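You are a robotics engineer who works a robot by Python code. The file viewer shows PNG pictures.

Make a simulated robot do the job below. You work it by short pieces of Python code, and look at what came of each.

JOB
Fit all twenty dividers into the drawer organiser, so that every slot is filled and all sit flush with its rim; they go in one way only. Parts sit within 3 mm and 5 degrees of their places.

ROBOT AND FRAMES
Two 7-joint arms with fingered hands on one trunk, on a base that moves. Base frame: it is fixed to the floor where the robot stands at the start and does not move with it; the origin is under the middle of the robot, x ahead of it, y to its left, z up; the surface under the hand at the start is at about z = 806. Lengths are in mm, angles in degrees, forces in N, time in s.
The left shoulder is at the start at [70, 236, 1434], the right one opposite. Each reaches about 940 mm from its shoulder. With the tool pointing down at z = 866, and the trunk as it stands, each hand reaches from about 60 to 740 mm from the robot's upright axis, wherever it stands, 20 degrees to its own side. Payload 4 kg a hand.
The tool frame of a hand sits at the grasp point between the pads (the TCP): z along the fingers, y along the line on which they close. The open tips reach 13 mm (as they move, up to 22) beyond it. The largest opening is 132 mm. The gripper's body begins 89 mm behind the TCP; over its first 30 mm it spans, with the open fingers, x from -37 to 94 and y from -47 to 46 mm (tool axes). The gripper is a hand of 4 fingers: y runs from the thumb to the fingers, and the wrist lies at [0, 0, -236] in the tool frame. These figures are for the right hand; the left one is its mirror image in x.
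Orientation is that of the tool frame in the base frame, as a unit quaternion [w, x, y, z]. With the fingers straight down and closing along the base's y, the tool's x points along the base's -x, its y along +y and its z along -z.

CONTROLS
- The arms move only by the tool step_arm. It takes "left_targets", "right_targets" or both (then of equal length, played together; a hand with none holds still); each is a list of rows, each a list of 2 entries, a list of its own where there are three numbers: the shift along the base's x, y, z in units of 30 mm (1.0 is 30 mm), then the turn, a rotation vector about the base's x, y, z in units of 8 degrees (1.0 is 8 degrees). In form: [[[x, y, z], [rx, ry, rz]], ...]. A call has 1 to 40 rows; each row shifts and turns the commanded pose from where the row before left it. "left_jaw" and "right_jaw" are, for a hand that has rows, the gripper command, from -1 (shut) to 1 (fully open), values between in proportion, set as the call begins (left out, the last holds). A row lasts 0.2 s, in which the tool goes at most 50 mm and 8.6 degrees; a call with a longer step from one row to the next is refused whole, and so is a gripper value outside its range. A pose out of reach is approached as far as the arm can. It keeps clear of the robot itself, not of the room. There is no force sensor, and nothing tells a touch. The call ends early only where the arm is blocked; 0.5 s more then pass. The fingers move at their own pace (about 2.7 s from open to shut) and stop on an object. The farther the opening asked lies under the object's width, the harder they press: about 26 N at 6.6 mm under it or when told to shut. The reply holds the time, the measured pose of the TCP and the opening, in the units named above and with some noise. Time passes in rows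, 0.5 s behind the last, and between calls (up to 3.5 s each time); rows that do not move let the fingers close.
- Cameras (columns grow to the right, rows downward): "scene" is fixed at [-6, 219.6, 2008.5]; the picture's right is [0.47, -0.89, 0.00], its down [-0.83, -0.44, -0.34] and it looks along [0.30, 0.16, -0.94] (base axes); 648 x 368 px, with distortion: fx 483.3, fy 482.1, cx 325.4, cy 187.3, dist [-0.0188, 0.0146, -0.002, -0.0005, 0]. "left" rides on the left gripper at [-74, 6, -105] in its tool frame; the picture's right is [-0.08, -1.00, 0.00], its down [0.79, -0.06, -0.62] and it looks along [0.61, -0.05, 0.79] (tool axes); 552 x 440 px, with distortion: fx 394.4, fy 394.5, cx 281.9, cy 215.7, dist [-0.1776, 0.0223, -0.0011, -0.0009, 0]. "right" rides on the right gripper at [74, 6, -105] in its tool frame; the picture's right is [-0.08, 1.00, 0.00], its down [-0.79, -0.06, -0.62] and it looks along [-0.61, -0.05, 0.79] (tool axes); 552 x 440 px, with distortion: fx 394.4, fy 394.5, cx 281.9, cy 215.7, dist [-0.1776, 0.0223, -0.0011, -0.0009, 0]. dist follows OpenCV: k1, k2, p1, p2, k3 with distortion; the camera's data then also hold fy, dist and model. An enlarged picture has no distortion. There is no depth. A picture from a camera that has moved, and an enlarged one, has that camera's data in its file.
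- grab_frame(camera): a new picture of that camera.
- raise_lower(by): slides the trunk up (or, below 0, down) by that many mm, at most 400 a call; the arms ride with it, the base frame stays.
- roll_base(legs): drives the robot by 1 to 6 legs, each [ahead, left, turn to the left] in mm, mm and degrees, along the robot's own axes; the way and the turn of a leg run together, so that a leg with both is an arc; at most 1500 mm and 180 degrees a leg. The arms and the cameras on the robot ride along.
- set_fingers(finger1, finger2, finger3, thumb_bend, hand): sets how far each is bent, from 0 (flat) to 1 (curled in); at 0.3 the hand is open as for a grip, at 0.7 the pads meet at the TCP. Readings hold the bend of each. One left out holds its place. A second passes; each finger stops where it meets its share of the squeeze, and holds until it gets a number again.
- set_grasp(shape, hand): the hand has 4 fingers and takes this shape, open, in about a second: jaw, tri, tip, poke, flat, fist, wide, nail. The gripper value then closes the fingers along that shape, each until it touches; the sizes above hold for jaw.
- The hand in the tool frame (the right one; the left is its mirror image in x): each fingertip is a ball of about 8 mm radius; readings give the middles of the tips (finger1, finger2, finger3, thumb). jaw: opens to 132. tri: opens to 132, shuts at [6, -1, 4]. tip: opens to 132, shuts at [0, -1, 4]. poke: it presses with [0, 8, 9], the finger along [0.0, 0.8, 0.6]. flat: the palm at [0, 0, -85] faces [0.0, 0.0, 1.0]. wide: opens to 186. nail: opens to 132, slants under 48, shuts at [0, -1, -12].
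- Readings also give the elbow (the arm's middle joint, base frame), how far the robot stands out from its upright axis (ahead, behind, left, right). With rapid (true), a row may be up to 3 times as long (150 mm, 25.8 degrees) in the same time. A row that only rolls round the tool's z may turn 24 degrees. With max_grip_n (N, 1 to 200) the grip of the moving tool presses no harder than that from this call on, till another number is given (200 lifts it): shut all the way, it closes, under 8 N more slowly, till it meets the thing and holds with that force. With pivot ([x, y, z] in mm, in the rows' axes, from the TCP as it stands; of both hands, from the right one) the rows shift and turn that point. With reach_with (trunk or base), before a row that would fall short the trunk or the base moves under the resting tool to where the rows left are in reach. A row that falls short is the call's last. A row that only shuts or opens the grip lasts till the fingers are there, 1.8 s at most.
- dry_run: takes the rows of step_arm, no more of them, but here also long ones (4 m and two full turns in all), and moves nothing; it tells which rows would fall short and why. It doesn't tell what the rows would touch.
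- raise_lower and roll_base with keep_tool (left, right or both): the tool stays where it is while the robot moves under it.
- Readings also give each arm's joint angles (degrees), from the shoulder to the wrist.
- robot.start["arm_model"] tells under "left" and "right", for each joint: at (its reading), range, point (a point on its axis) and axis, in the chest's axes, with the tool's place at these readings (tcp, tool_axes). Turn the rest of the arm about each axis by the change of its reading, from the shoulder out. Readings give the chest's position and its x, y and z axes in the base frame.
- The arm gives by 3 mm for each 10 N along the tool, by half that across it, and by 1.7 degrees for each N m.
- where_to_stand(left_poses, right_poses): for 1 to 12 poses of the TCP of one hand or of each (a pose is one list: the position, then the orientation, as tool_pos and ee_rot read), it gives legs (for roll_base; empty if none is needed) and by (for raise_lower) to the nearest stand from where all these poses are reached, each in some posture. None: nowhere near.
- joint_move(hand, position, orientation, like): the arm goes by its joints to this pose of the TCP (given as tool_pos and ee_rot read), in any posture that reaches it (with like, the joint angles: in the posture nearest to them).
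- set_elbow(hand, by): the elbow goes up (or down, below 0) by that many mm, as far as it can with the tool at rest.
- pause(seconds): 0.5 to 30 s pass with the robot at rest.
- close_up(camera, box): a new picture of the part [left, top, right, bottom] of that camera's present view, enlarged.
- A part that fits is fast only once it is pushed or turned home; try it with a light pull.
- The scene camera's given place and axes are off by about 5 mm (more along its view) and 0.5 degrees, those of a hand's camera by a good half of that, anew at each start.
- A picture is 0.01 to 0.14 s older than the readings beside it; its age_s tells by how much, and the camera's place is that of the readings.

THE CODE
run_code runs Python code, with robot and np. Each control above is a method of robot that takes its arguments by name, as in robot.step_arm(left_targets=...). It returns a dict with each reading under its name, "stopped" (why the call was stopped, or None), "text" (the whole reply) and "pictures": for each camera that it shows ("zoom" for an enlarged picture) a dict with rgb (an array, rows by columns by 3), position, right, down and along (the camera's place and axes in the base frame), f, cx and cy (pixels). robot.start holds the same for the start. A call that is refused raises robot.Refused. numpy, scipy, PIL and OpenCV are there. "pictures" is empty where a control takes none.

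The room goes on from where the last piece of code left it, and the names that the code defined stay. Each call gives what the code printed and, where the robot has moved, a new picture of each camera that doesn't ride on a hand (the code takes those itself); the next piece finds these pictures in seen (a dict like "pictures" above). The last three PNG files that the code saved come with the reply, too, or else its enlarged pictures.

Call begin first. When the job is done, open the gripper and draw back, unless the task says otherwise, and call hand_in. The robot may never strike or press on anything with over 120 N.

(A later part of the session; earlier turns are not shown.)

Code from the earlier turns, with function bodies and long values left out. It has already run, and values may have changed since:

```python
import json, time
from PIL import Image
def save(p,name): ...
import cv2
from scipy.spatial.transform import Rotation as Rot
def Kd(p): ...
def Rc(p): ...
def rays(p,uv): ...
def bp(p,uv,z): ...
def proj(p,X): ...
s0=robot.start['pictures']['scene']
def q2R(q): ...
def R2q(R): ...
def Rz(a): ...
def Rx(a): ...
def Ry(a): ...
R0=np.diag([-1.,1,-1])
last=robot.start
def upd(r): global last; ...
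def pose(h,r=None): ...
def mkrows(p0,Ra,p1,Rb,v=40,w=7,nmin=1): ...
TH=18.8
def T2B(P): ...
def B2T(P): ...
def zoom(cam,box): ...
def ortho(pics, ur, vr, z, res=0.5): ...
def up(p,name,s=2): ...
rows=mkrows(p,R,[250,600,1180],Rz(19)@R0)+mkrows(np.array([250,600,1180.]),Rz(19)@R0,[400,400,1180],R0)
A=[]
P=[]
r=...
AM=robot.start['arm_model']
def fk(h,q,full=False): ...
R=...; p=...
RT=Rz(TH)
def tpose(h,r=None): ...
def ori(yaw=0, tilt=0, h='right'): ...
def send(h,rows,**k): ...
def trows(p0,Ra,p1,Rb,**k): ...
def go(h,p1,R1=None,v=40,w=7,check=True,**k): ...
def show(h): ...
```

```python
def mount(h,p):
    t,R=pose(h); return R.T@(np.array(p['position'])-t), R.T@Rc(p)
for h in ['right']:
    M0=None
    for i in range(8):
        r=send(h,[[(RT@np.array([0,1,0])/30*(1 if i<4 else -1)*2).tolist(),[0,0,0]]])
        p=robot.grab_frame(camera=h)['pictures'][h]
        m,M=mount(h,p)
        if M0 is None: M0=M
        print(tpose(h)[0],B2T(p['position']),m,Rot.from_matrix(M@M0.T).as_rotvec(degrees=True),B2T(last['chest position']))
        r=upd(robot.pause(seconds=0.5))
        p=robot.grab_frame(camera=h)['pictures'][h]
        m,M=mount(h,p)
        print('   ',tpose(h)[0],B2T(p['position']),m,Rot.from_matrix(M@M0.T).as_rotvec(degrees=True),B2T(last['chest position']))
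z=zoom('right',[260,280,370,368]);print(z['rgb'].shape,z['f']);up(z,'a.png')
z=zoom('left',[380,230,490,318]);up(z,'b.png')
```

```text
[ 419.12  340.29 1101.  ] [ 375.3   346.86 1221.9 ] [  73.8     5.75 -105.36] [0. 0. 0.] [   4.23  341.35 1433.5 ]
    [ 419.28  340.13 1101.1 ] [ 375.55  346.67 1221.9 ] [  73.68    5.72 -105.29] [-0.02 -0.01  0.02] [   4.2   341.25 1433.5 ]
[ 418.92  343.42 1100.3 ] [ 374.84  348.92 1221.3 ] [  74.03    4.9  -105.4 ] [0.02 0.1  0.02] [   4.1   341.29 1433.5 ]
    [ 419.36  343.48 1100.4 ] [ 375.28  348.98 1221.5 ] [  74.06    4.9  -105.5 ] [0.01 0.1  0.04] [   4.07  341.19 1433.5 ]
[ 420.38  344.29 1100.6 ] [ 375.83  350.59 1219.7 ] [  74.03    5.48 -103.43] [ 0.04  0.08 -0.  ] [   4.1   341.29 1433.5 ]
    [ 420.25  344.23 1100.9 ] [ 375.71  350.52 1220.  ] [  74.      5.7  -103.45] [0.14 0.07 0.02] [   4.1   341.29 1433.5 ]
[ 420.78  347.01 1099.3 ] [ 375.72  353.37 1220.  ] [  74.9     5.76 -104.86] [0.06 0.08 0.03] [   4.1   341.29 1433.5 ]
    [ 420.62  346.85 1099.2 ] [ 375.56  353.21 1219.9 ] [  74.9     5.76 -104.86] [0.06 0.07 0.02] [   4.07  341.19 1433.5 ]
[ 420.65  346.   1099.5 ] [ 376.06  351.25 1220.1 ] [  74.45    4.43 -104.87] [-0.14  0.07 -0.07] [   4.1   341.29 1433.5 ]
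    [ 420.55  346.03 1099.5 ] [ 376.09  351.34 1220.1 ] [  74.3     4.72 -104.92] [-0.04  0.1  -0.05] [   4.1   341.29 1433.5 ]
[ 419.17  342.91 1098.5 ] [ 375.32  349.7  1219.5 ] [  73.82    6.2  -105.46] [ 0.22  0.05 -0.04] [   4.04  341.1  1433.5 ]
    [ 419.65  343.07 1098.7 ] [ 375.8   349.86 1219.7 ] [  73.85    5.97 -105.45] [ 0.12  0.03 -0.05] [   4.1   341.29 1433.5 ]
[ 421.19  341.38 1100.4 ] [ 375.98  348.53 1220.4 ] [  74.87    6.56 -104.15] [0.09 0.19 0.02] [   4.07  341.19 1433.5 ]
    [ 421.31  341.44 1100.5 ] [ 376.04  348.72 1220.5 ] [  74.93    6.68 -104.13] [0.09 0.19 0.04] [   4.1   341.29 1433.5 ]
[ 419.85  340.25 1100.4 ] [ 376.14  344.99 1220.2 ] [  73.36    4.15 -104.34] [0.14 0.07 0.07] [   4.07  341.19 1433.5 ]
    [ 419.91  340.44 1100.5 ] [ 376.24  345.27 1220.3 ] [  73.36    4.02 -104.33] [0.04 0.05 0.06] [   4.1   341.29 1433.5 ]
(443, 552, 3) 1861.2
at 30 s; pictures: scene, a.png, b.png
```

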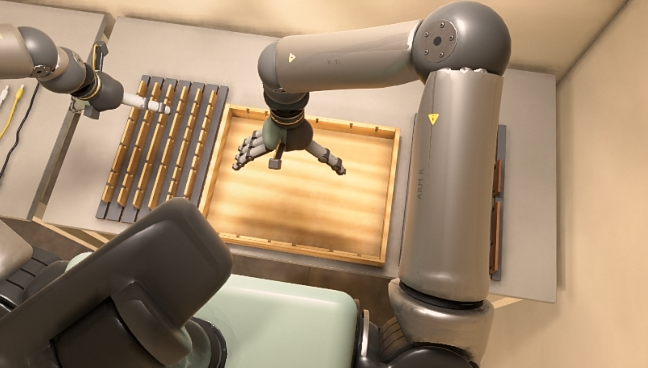

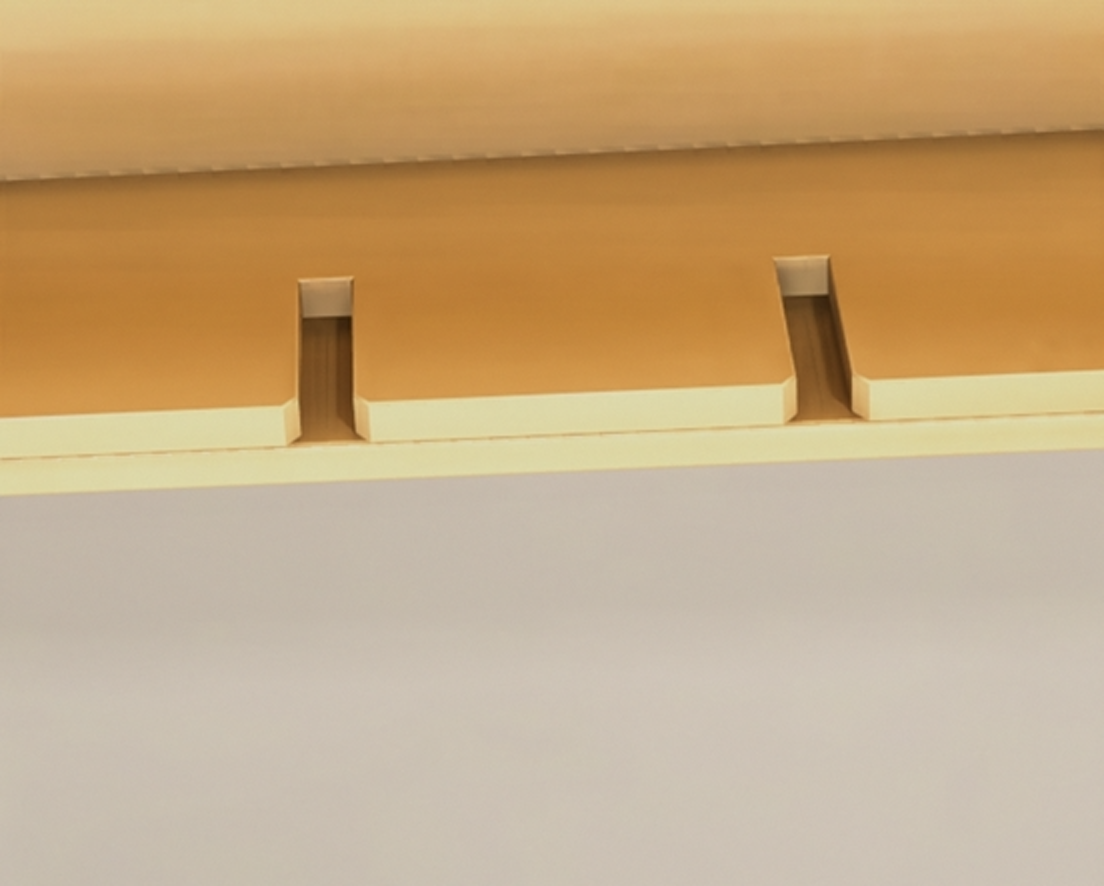

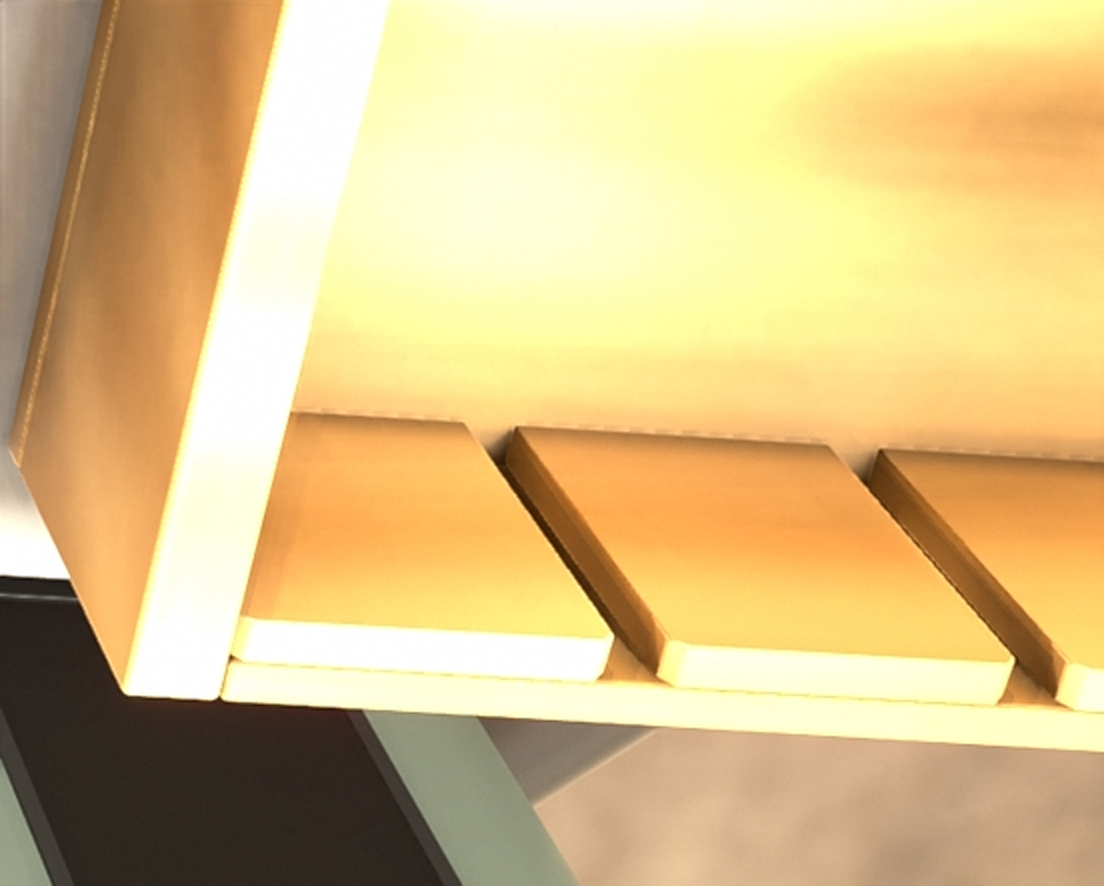

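```python
cmd={h:tpose(h) for h in ['left','right']}
def goc(h,p1=None,R1=None,v=40,w=7,check=True,nmin=1,extra=0,**k):
    p0,Ra=cmd[h]
    p1=p0 if p1 is None else np.array(p1,float)
    if R1 is None: R1=Ra
    rows=trows(p0,Ra,p1,R1,v=v,w=w,nmin=nmin)+[[[0,0,0],[0,0,0]]]*extra
    assert len(rows)<=40, len(rows)
    if check and (np.linalg.norm(p1-p0)>30 or len(rows)>3):
        t=robot.dry_run(**{h+'_targets':rows})['text']
        if not t.startswith('every row'): print('DRY:',t); raise RuntimeError('out of reach')
    r=send(h,rows,**k)
    cmd[h]=(p1,R1)
    if r['stopped']:
        print(r['text']); cmd[h]=tpose(h); raise RuntimeError(r['stopped'])
    return r
def rel(h,d,**k): return goc(h,cmd[h][0]+np.array(d,float),**k)
def shot(h,n=3,boxes=None):
    W,H=(648,368) if h=='scene' else (552,440)
    full=robot.grab_frame(camera=h)['pictures'][h]
    if boxes is None:
        boxes=[[W*i/n,H*j/n,W*(i+1)/n,H*(j+1)/n] for j in range(n) for i in range(n)]
    t=[zoom(h,b) for b in boxes]
    s=dict(h=h,full=full,tiles=t,pos=RT.T@np.array(full['position']),R=RT.T@Rc(full),read=last)
    if h!='scene': s.update(tool=tpose(h),cmd=cmd[h])
    return s
def sheet(ims,name,cols=3,s=1):
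    ims=[cv2.resize(np.array(i).astype(np.uint8),None,fx=s,fy=s,interpolation=cv2.INTER_AREA if s<1 else cv2.INTER_CUBIC) for i in ims]
    H=max(i.shape[0] for i in ims);W=max(i.shape[1] for i in ims)
    rows=-(-len(ims)//cols); o=np.zeros((rows*(H+4),cols*(W+4),3),np.uint8)
    for k,i in enumerate(ims): o[k//cols*(H+4):k//cols*(H+4)+i.shape[0],k%cols*(W+4):k%cols*(W+4)+i.shape[1]]=i
    Image.fromarray(o).save(name)
cal=[]
t0=time.time()
for p,y,t in [([420,340,1100],0,15),([480,300,980],0,0),([490,240,1080],90,15),([490,340,980],90,0),([560,340,1080],180,15),([490,300,980],180,0)]:
    goc('right',p,ori(y,t),extra=2); show('right')
    cal.append(shot('right'))
print(time.time()-t0)
sheet([c['full']['rgb'] for c in cal],'a.png')
sheet([c['rgb'] for c in cal[0]['tiles']],'b.png')
```

```text
right [ 419.88  339.4  1099.5 ] [ 0.23 15.24  0.29] w 184.9 q [117.4, 1.6, -130.6, 101.8, -43.8, 34.4, 98.3] elb [ 388.4   115.07 1575.7 ]
right [479.86 298.38 981.4 ] [0.06 0.34 0.31] w 184.9 q [99.8, 7.4, -129.3, 97.2, -51.2, 5.4, 87.5] elb [ 413.28   77.66 1468.9 ]
right [ 487.94  237.42 1079.2 ] [ 0.15 15.23 90.12] w 184.9 q [112.2, 4.3, -129.3, 100.1, -65.4, 16.2, -1.0] elb [ 395.7    98.96 1549.7 ]
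right [488.75 339.08 979.6 ] [ 0.55 -0.17 90.42] w 184.9 q [97.7, 1.0, -128.7, 89.6, -51.3, 8.1, -2.0] elb [ 415.47  119.48 1462.6 ]
right [ 559.9   339.26 1080.3 ] [   0.39   14.85 -179.82] w 184.9 q [112.6, 0.9, -129.3, 96.4, -50.6, 3.5, -86.3] elb [ 397.39  120.36 1548.4 ]
right [489.52 296.67 982.7 ] [   0.51    0.26 -179.91] w 184.9 q [99.0, 6.9, -129.7, 95.0, -51.3, 5.3, -93.4] elb [ 413.85   84.01 1471.8 ]
33.554001808166504
at 42 s; pictures: scene, a.png, b.png
```

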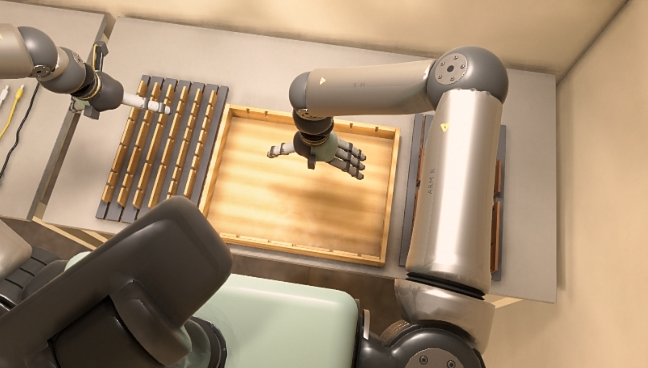

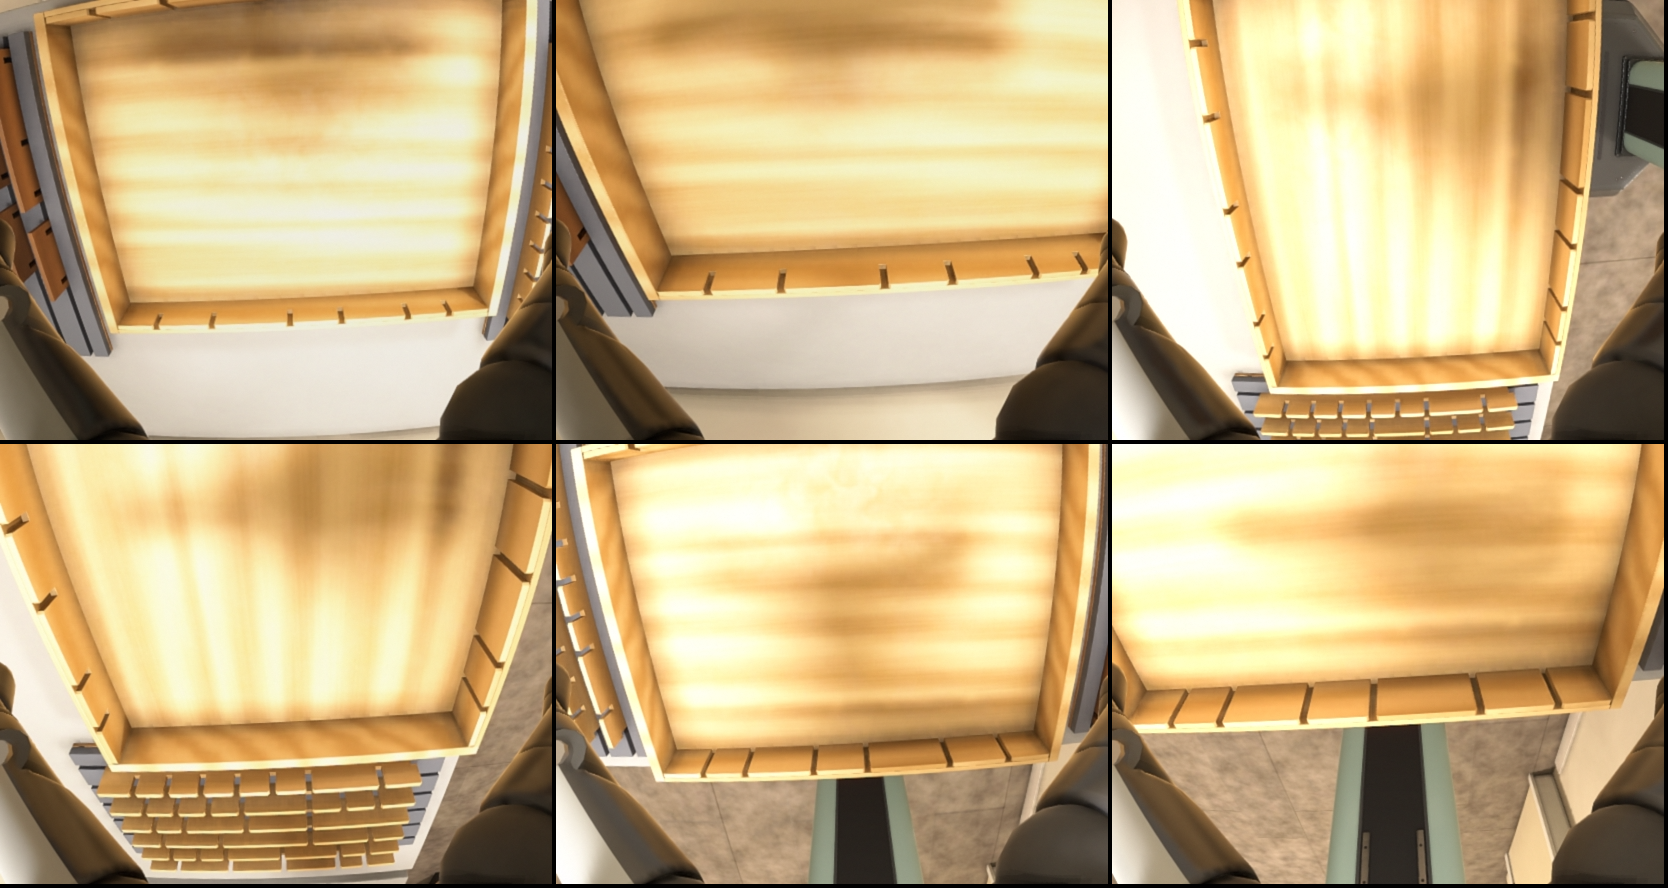

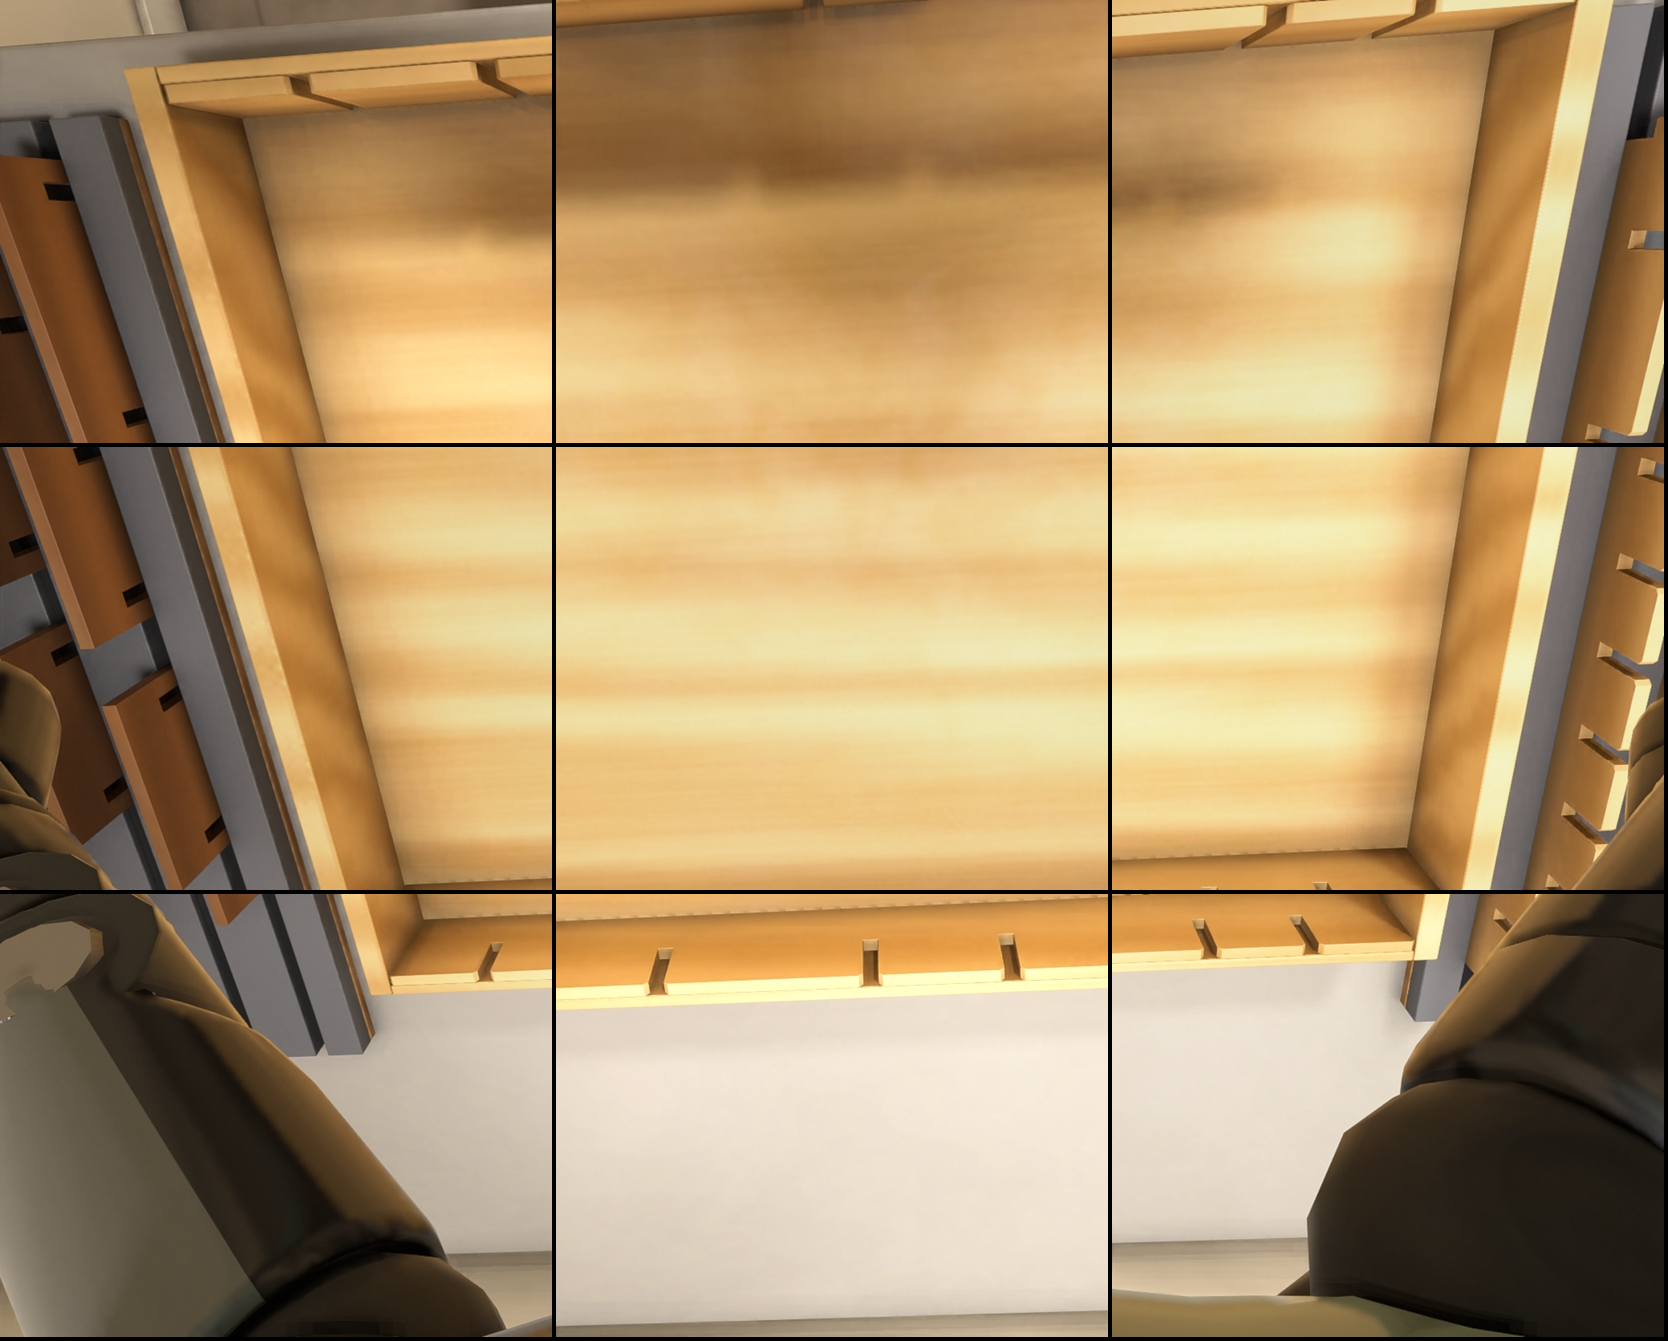

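```python
rk=[]
for p,y,t in [([500,90,1020],270,10),([500,-120,1020],90,10)]:
    goc('right',p,ori(y,t),extra=2); show('right')
    rk.append(shot('right'))
calL=[]
for p,y,t in [([560,380,1080],0,15),([490,400,980],0,0),([490,440,1080],90,15),([490,380,980],90,0),([420,380,1090],180,15),([490,400,980],180,0)]:
    goc('left',p,ori(y,t,'left'),extra=2); show('left')
    calL.append(shot('left'))
for p,y,t in [([490,600,1020],270,10),([490,820,1020],90,10)]:
    goc('left',p,ori(y,t,'left'),extra=2); show('left')
    rk.append(shot('left'))
sheet([c['full']['rgb'] for c in calL],'a.png')
sheet([c['full']['rgb'] for c in rk],'b.png',2,1.5)
```

```text
DRY: right hand would fall short: row 10, 11, 12, 13 (row 10: joint 3, 7 at its end (1 is at the shoulder); short by 10.0 mm and 4.0 degrees; another posture of the arm reaches the last pose; with reach_with the robot looks for a place from which the rows are in reach)
right fingertips at the last pose, as now bent (base frame): [[533.0, 297.0, 1037.0], [540.0, 276.0, 1033.0], [547.0, 254.0, 1029.0], [347.0, 209.0, 1036.0]]
Traceback (most recent call last):
  File "code12", line 4, in <module>
    goc('right',p,ori(y,t),extra=2); show('right')
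    ~~~^^^^^^^^^^^^^^^^^^^^^^^^^^^^
  File "code11", line 11, in goc
    if not t.startswith('every row'): print('DRY:',t); raise RuntimeError('out of reach')
                                                       ^^^^^^^^^^^^^^^^^^^^^^^^^^^^^^^^^^
RuntimeError: out of reach
at 42 s; pictures: scene
```

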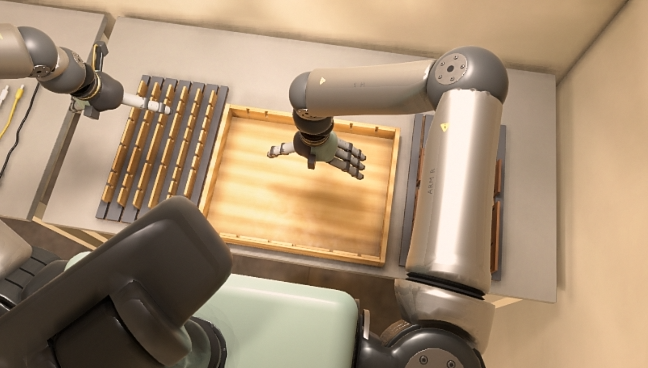

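```python
rk=[]
for p,y,t in [([500,-120,1020],90,10),([420,-50,1050],0,15)]:
    goc('right',p,ori(y,t),extra=2); show('right')
    rk.append(shot('right'))
calL=[]
for p,y,t in [([560,380,1080],0,15),([490,400,980],0,0),([490,440,1080],90,15),([490,380,980],90,0),([420,380,1090],180,15),([490,400,980],180,0)]:
    try:
        goc('left',p,ori(y,t,'left'),extra=2); show('left')
        calL.append(shot('left'))
    except RuntimeError as e: print(e)
sheet([c['full']['rgb'] for c in calL],'a.png')
sheet([c['full']['rgb'] for c in rk],'b.png',2,1.5)
```

```text
right [ 498.55 -122.71 1020.9 ] [ 0.4  10.14 90.44] w 184.9 q [100.8, 58.8, -124.7, 94.2, -70.1, -4.5, -56.1] elb [ 268.34 -181.77 1451.4 ]
right [ 420.49  -50.4  1050.5 ] [ 0.57 15.05  0.43] w 184.9 q [104.1, 58.7, -124.5, 101.6, -77.8, 12.7, 39.2] elb [ 265.77 -183.12 1465.7 ]
DRY: left hand would fall short: row 6, 7, 8, 9 (row 6: joint 1, 2 at its end (1 is at the shoulder); short by 37.0 mm and 0.0 degrees; another posture of the arm reaches the last pose; with reach_with the robot looks for a place from which the rows are in reach)
left fingertips at the last pose, as now bent (base frame): [[393.0, 644.0, 1096.0], [372.0, 637.0, 1090.0], [351.0, 629.0, 1084.0], [437.0, 443.0, 1093.0]]
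out of reach
DRY: left hand would fall short: row 5, 6, 7, 8, 9 (row 5: joint 1, 2 at its end (1 is at the shoulder); short by 24.0 mm and 1.0 degrees; another posture of the arm reaches the last pose; with reach_with the robot looks for a place from which the rows are in reach)
left fingertips at the last pose, as now bent (base frame): [[325.0, 641.0, 990.0], [303.0, 634.0, 990.0], [281.0, 627.0, 990.0], [369.0, 441.0, 993.0]]
out of reach
DRY: left hand would fall short: row 7, 8, 9, 10, 11, 12, 13 (row 7: joint 1, 2 at its end (1 is at the shoulder); short by 13.0 mm and 4.0 degrees; another posture of the arm reaches the last pose; with reach_with the robot looks for a place from which the rows are in reach)
left fingertips at the last pose, as now bent (base frame): [[220.0, 559.0, 1096.0], [227.0, 538.0, 1090.0], [234.0, 517.0, 1084.0], [420.0, 604.0, 1093.0]]
out of reach
DRY: left hand would fall short: row 7, 8, 9, 10, 11, 12, 13, 14 (row 7: joint 1, 2 at its end (1 is at the shoulder); short by 28.0 mm and 7.0 degrees; another posture of the arm reaches the last pose; with reach_with the robot looks for a place from which the rows are in reach)
left fingertips at the last pose, as now bent (base frame): [[239.0, 507.0, 991.0], [246.0, 485.0, 991.0], [254.0, 464.0, 991.0], [439.0, 551.0, 994.0]]
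out of reach
DRY: left hand would fall short: row 10, 11, 12, 13, 14, 15, 16, 17, 18, 19, 20, 21, 22, 23, 24, 25, 26 (row 10: joint 2, 7 at its end (1 is at the shoulder); short by 13.0 mm and 7.0 degrees; another posture of the arm reaches the last pose; with reach_with the robot looks for a place from which the rows are in reach)
left fingertips at the last pose, as now bent (base frame): [[292.0, 393.0, 1106.0], [313.0, 400.0, 1100.0], [334.0, 407.0, 1094.0], [248.0, 593.0, 1103.0]]
out of reach
DRY: left hand would fall short: row 9, 10, 11, 12, 13, 14, 15, 16, 17, 18, 19, 20, 21, 22, 23, 24, 25, 26 (row 9: joint 2, 7 at its end (1 is at the shoulder); short by 5.0 mm and 3.0 degrees; another posture of the arm reaches the last pose; with reach_with the robot looks for a place from which the rows are in reach)
left fingertips at the last pose, as now bent (base frame): [[348.0, 433.0, 992.0], [370.0, 440.0, 992.0], [391.0, 448.0, 992.0], [304.0, 633.0, 994.0]]
out of reach
Traceback (most recent call last):
  File "code13", line 12, in <module>
    sheet([c['full']['rgb'] for c in calL],'a.png')
    ~~~~~^^^^^^^^^^^^^^^^^^^^^^^^^^^^^^^^^^^^^^^^^^
  File "code11", line 29, in sheet
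    H=max(i.shape[0] for i in ims);W=max(i.shape[1] for i in ims)
ValueError: max() iterable argument is empty
at 49 s; pictures: scene, 200_zoom.png, 201_zoom.png, 202_zoom.png
```

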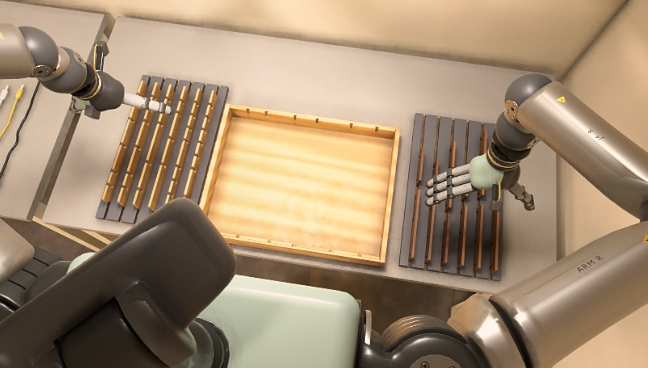

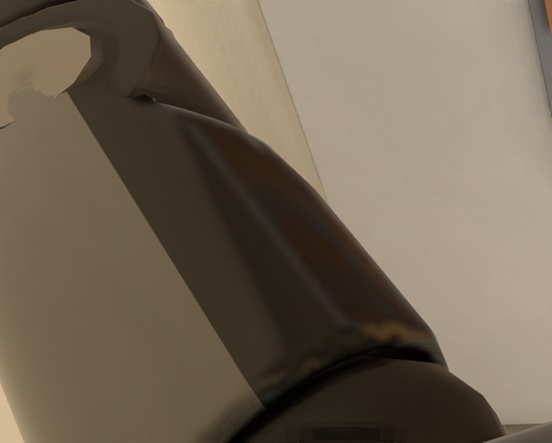

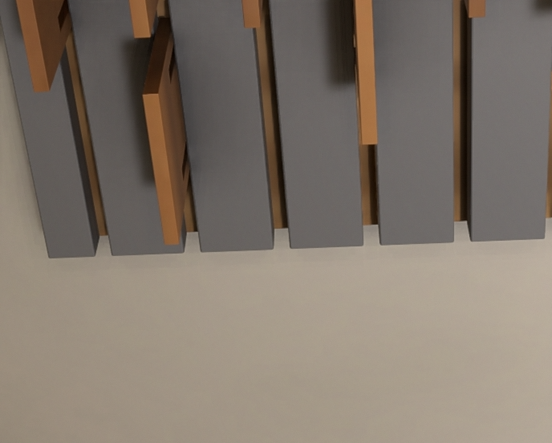

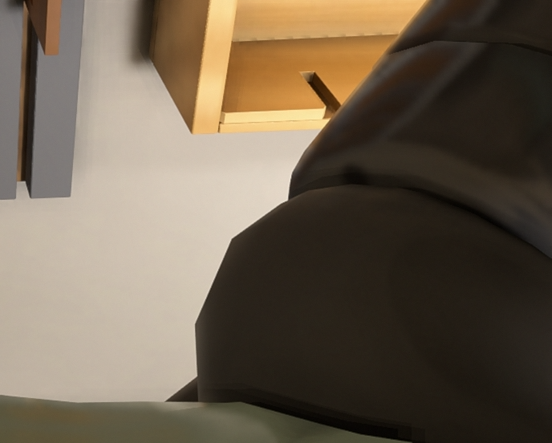

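```python
from scipy.optimize import least_squares
def ik(h,p,R,like,wl=0.05):
    C=np.array(last['chest axes']).T; pc=C.T@(RT@np.array(p,float)-np.array(last['chest position'])); Rcst=C.T@RT@R
    rg=np.array(AM[h]['range'])
    def f(q):
        a,B=fk(h,q); return np.r_[a-pc,Rot.from_matrix(B@Rcst.T).as_rotvec(degrees=True)*4,(q-like)*wl]
    s=least_squares(f,np.clip(like,rg[:,0]+2,rg[:,1]-2),bounds=(rg[:,0]+1,rg[:,1]-1))
    return s.x,np.linalg.norm(s.fun[:6])
goc('left',[480,680,1170],ori(0,0,'left')); show('left')
for y in [0,90,180]:
    print(y,ik('left',[480,600,1170],ori(y,0,'left'),np.array([110,30,-125,100,-55,10,y*1.0-100])))
```

```text
left [ 482.16  680.31 1166.7 ] [-0.06 -0.34 -0.16] w 185.7 q [-38.6, 135.0, 25.1, 114.8, -54.9, 21.0, -123.4] elb [ 253.78  808.76 1613.  ]
0 (array([ 126.01,   45.42, -129.93,  115.27,  -68.08,   16.82, -115.32]), np.float64(0.024994866290475468))
90 (array([ 126.01,   45.43, -129.93,  115.26,  -68.09,   16.82,  -25.33]), np.float64(0.025007235549960018))
180 (array([ 126.01,   45.44, -129.93,  115.28,  -68.09,   16.82,   64.68]), np.float64(0.025019441065947123))
at 50 s; pictures: scene
```

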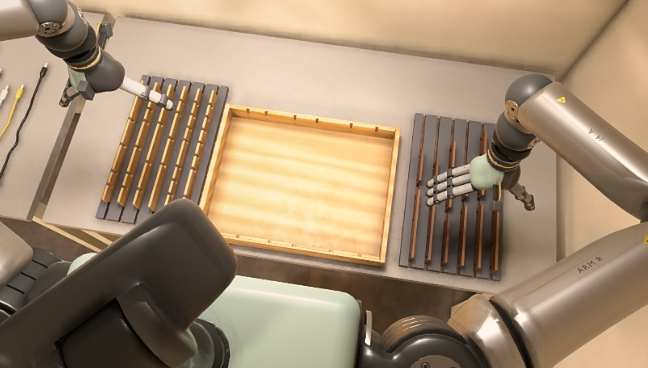

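```python
def jm(h,p,R,like):
    r=upd(robot.joint_move(hand=h,position=(RT@np.array(p,float)).tolist(),orientation=R2q(RT@R),like=[float(x) for x in like]))
    cmd[h]=(np.array(p,float),R); return r
try:
    r=jm('left',[480,600,1170],ori(0,0,'left'),[126,45,-130,115,-68,17,-115]); print(r['text']); show('left')
except robot.Refused as e: print(e)
```

```text
clock: 57.0
left_tool_pos: [261.1, 723.3, 1170.3]
left_ee_rot: [-0.001, -0.164, 0.986, 0.001]
left_grip_width: 185.7
left_shape: wide
left_bend: [0.02, 0.02, 0.02, 0.0]
left_fingertips: [[-22.2, 101.6, -12.8], [0.2, 102.3, -12.9], [22.7, 102.3, -12.7], [0.1, -102.2, -16.6]]
left_joint angles: [124.2, 46.7, -126.0, 116.0, -71.2, 15.9, -114.7]
left_elbow: [13.0, 859.2, 1561.5]
right_tool_pos: [413.9, 86.2, 1049.8]
right_ee_rot: [-0.129, -0.165, 0.978, -0.017]
right_grip_width: 184.9
right_shape: wide
right_bend: [0.03, 0.03, 0.03, 0.0]
right_fingertips: [[22.3, 101.2, -11.7], [-0.5, 100.5, -11.8], [-22.9, 100.5, -11.7], [-0.1, -102.7, -16.3]]
right_joint angles: [104.6, 58.7, -124.9, 101.8, -77.7, 12.9, 39.2]
right_elbow: [311.6, -85.7, 1466.5]
trunk travel left (down, up): [-913.0, 27.0]
robot x, y, heading: [-111.9, 322.5, 18.6]
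stands out: [581.0, 288.0, 551.0, 601.0]
chest position: [-106.7, 321.9, 1432.9]
chest axes: [[0.9482, 0.3175, -0.0033], [-0.3175, 0.9482, 0.0004], [0.0033, 0.0007, 1.0]]
left [ 480.26  600.57 1170.3 ] [0.13 0.09 0.09] w 185.7 q [124.2, 46.7, -126.0, 116.0, -71.2, 15.9, -114.7] elb [ 289.2   809.17 1561.5 ]
at 57 s; pictures: scene
```

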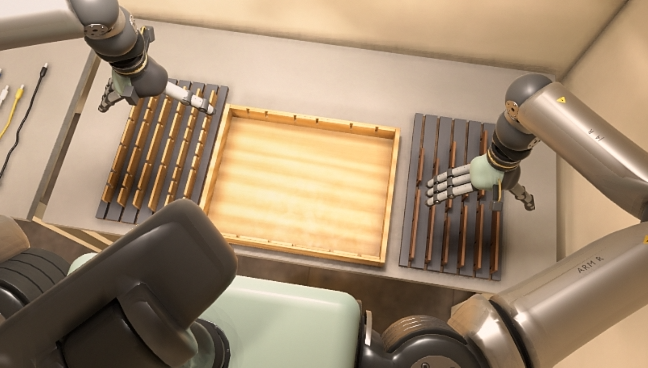

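```python
sc1=shot('scene',boxes=[[x,y,x+108,y+61] for x in (185,290) for y in (95,155,215)])
calL=[]
for p,y,t in [([560,380,1080],0,15),([490,400,980],0,0),([490,440,1080],90,15),([490,380,980],90,0),([420,380,1090],180,15),([490,400,980],180,0)]:
    try:
        goc('left',p,ori(y,t,'left'),extra=2); show('left')
        calL.append(shot('left'))
    except RuntimeError as e: print(e)
for p,y,t in [([420,720,1050],180,15),([490,800,1020],90,0),([560,720,1050],0,15)]:
    try:
        goc('left',p,ori(y,t,'left'),extra=2); show('left')
        rk.append(shot('left'))
    except RuntimeError as e: print(e)
sheet([c['full']['rgb'] for c in calL],'a.png')
sheet([c['full']['rgb'] for c in rk],'b.png',3)
```

```text
left [ 558.36  380.35 1078.9 ] [  0.05 -15.15   0.  ] w 185.7 q [105.9, 12.9, -120.4, 100.4, -60.1, -4.7, -93.6] elb [ 405.07  621.1  1512.2 ]
left [489.26 398.6  979.5 ] [ 0.21 -0.15 -0.05] w 185.7 q [95.3, 13.3, -124.5, 96.2, -56.4, 1.5, -97.9] elb [ 415.68  628.05 1447.3 ]
left [ 489.2   440.02 1078.4 ] [ -0.22 -15.12  90.19] w 185.7 q [108.3, 7.7, -124.0, 100.0, -71.7, 12.2, -2.4] elb [ 403.86  590.56 1528.6 ]
left [488.59 378.64 980.1 ] [ 0.17 -0.44 90.16] w 185.7 q [95.6, 9.7, -125.0, 94.1, -56.0, 3.2, -5.9] elb [ 417.65  604.67 1451.2 ]
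left [ 419.54  381.55 1089.7 ] [  -0.31  -15.21 -179.95] w 185.7 q [102.5, 15.5, -112.5, 102.9, -70.0, 22.5, 86.4] elb [ 406.68  641.36 1492.7 ]
left [488.08 402.59 980.9 ] [ -0.36  -0.06 179.96] w 185.7 q [93.8, 14.2, -122.2, 95.8, -58.8, 0.4, 81.1] elb [ 410.89  632.   1445.6 ]
left [ 421.04  720.13 1052.3 ] [ -0.16 -15.12 179.92] w 185.7 q [108.5, 56.4, -131.2, 103.1, -74.1, 14.4, 42.3] elb [ 277.43  847.83 1481.2 ]
left [ 490.21  801.38 1020.5 ] [-0.03 -0.16 90.  ] w 185.7 q [100.4, 65.6, -123.7, 92.9, -65.4, 2.6, -63.0] elb [ 240.51  876.24 1452.1 ]
left [ 559.52  721.05 1049.6 ] [ -0.03 -15.14  -0.21] w 185.7 q [102.2, 62.0, -122.0, 102.0, -56.0, -8.3, -142.0] elb [ 254.31  867.11 1461.9 ]
at 80 s; pictures: scene, a.png, b.png
```

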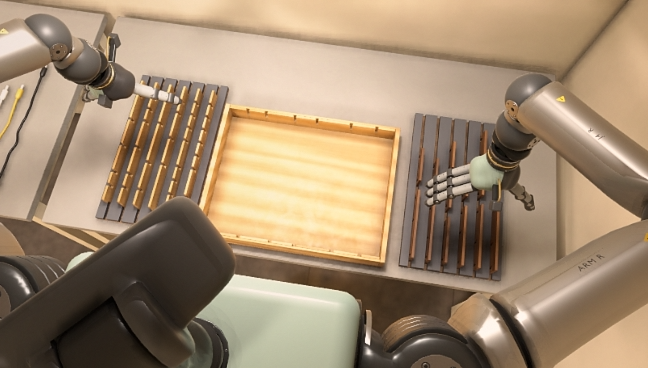

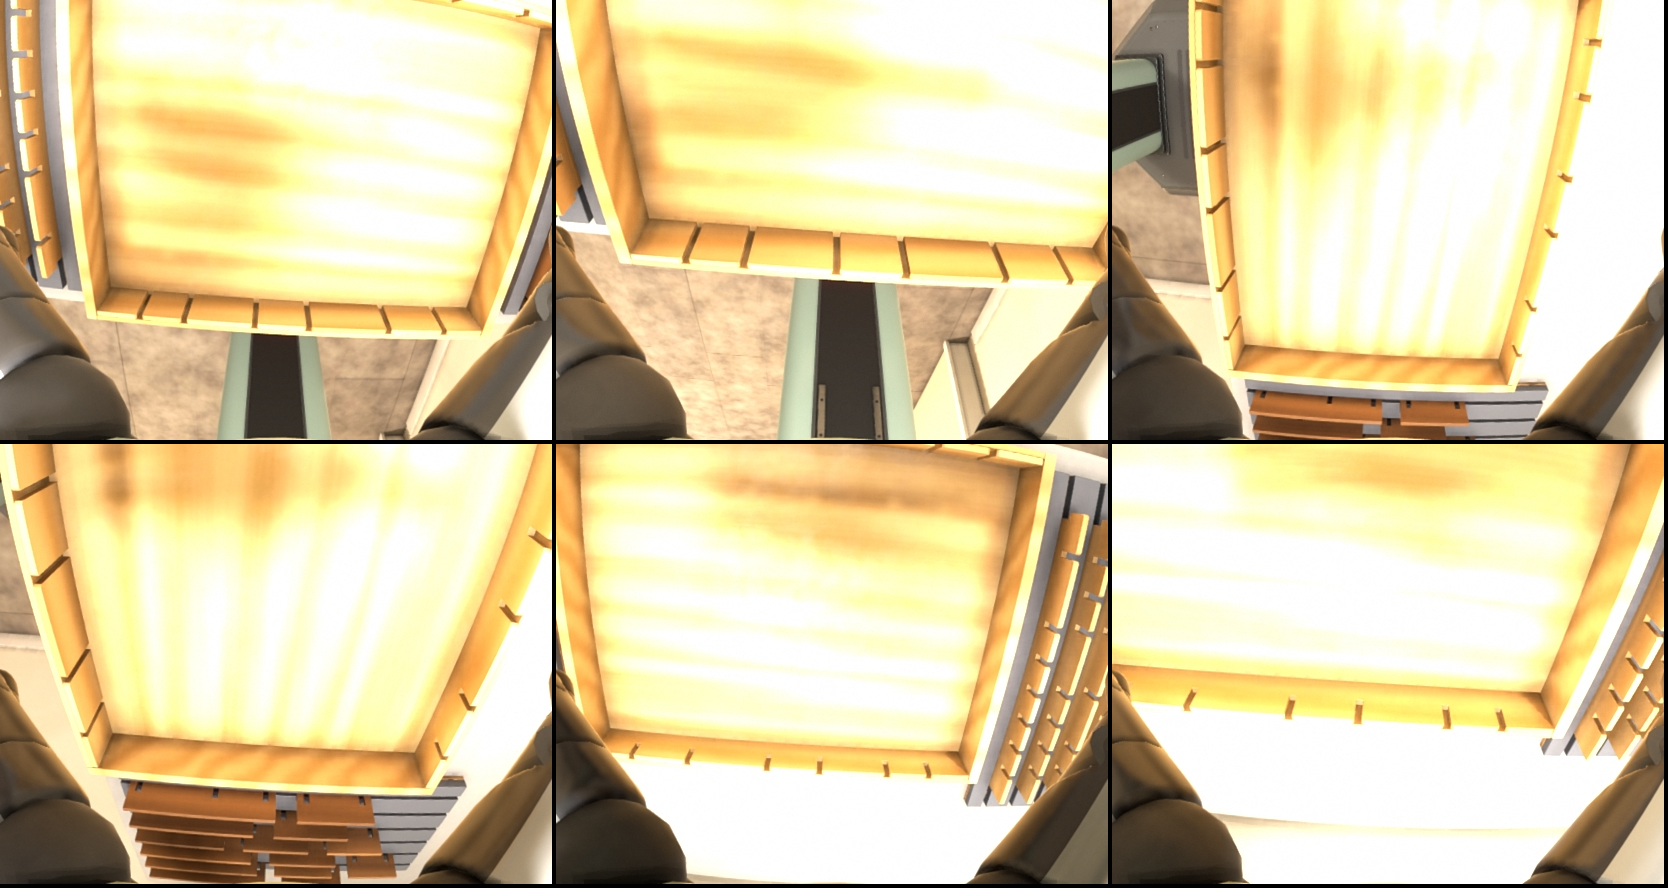

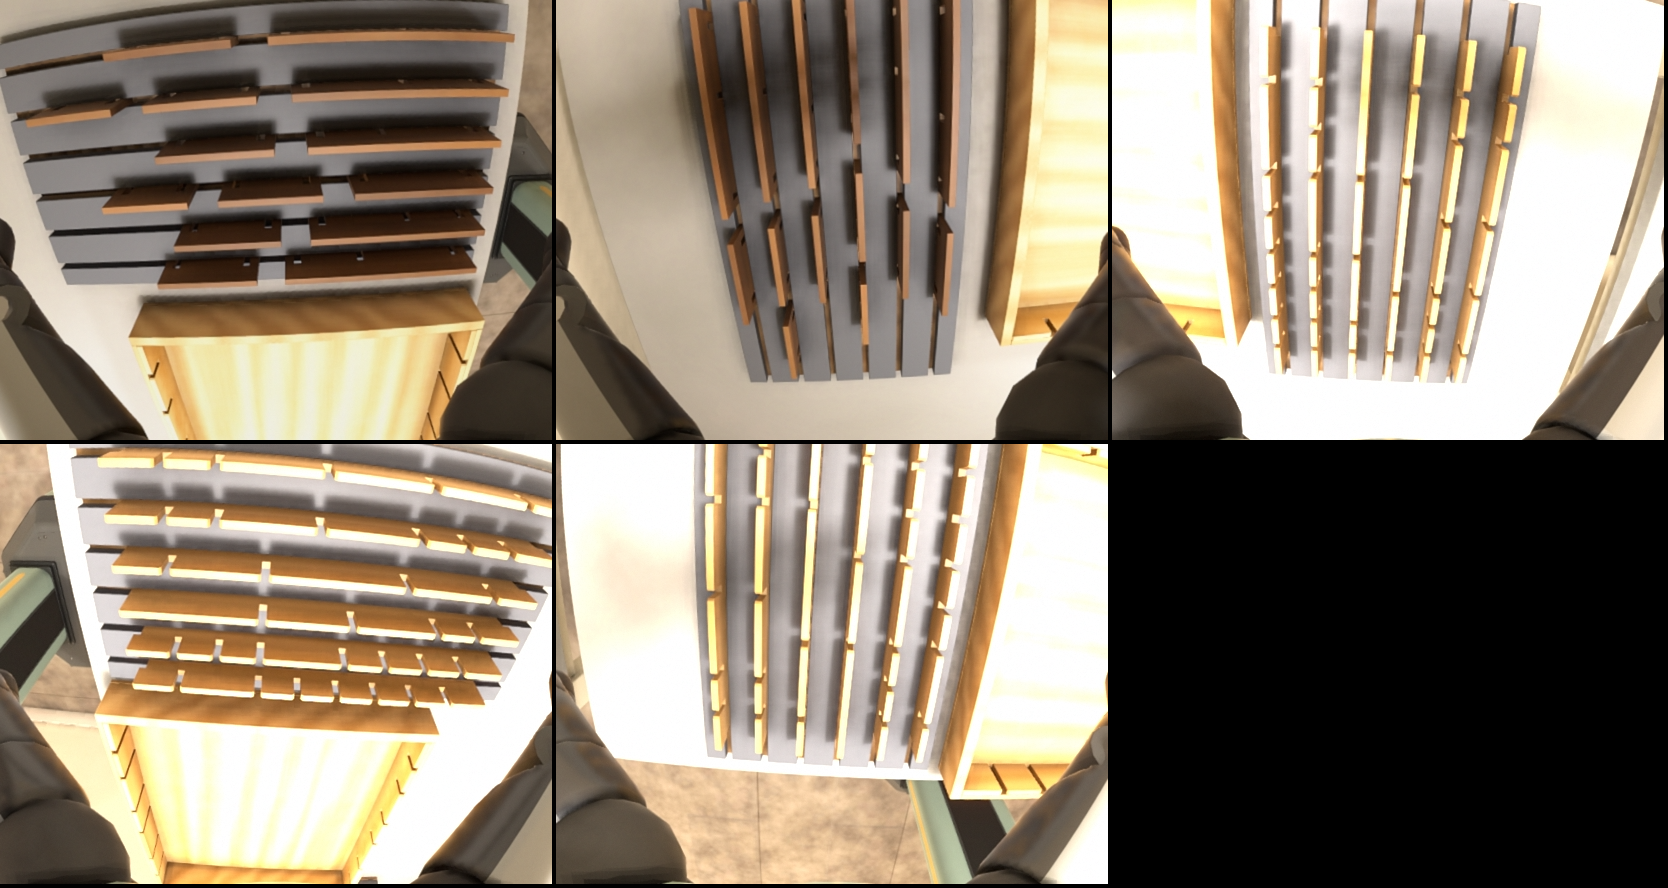

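```python
def tri(obs):
    A=np.zeros((3,3));b=np.zeros(3)
    for p,uv in obs:
        v=rays(p,[uv])[0];M=np.eye(3)-np.outer(v,v);A+=M;b+=M@np.array(p['position'])
    X=np.linalg.solve(A,b)
    return B2T(X),[float(np.linalg.norm(proj(p,X)[0]-uv).round(1)) for p,uv in obs]
F=lambda s:s['full']
print('far right outer',tri([(F(cal[0]),(114,333)),(F(cal[1]),(94,301)),(F(rk[0]),(132,340)),(F(rk[1]),(446,345)),(s0,(400,128.5))]))
print('near left outer',tri([(F(cal[2]),(444,381)),(F(cal[3]),(475,307)),(F(cal[4]),(100,337)),(F(calL[0]),(88,317))]))
print('floor far right',tri([(F(cal[0]),(133,303)),(F(cal[1]),(115,254)),(F(calL[2]),(389,358)),(F(calL[3]),(415,308))]))
print('floor near left',tri([(F(cal[2]),(427,351)),(F(cal[3]),(454,267)),(F(cal[4]),(122,305)),(F(calL[0]),(113,288))]))
Image.fromarray(ortho(sc1['tiles'],[280,700],[80,600],861,0.4)).save('a.png')
sheet([c['rgb'] for c in calL[1]['tiles']],'b.png')
```

```text
far right outer (array([670.97, 106.82, 856.17]), [2.9, 2.1, 2.6, 0.7, 1.1])
near left outer (array([314.18, 578.47, 852.06]), [1.6, 2.0, 1.1, 1.9])
floor far right (array([664.24, 115.5 , 803.13]), [1.8, 2.1, 1.5, 2.0])
floor near left (array([327.11, 562.81, 809.17]), [2.4, 2.8, 1.3, 2.0])
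at 80 s; pictures: a.png, b.png
```

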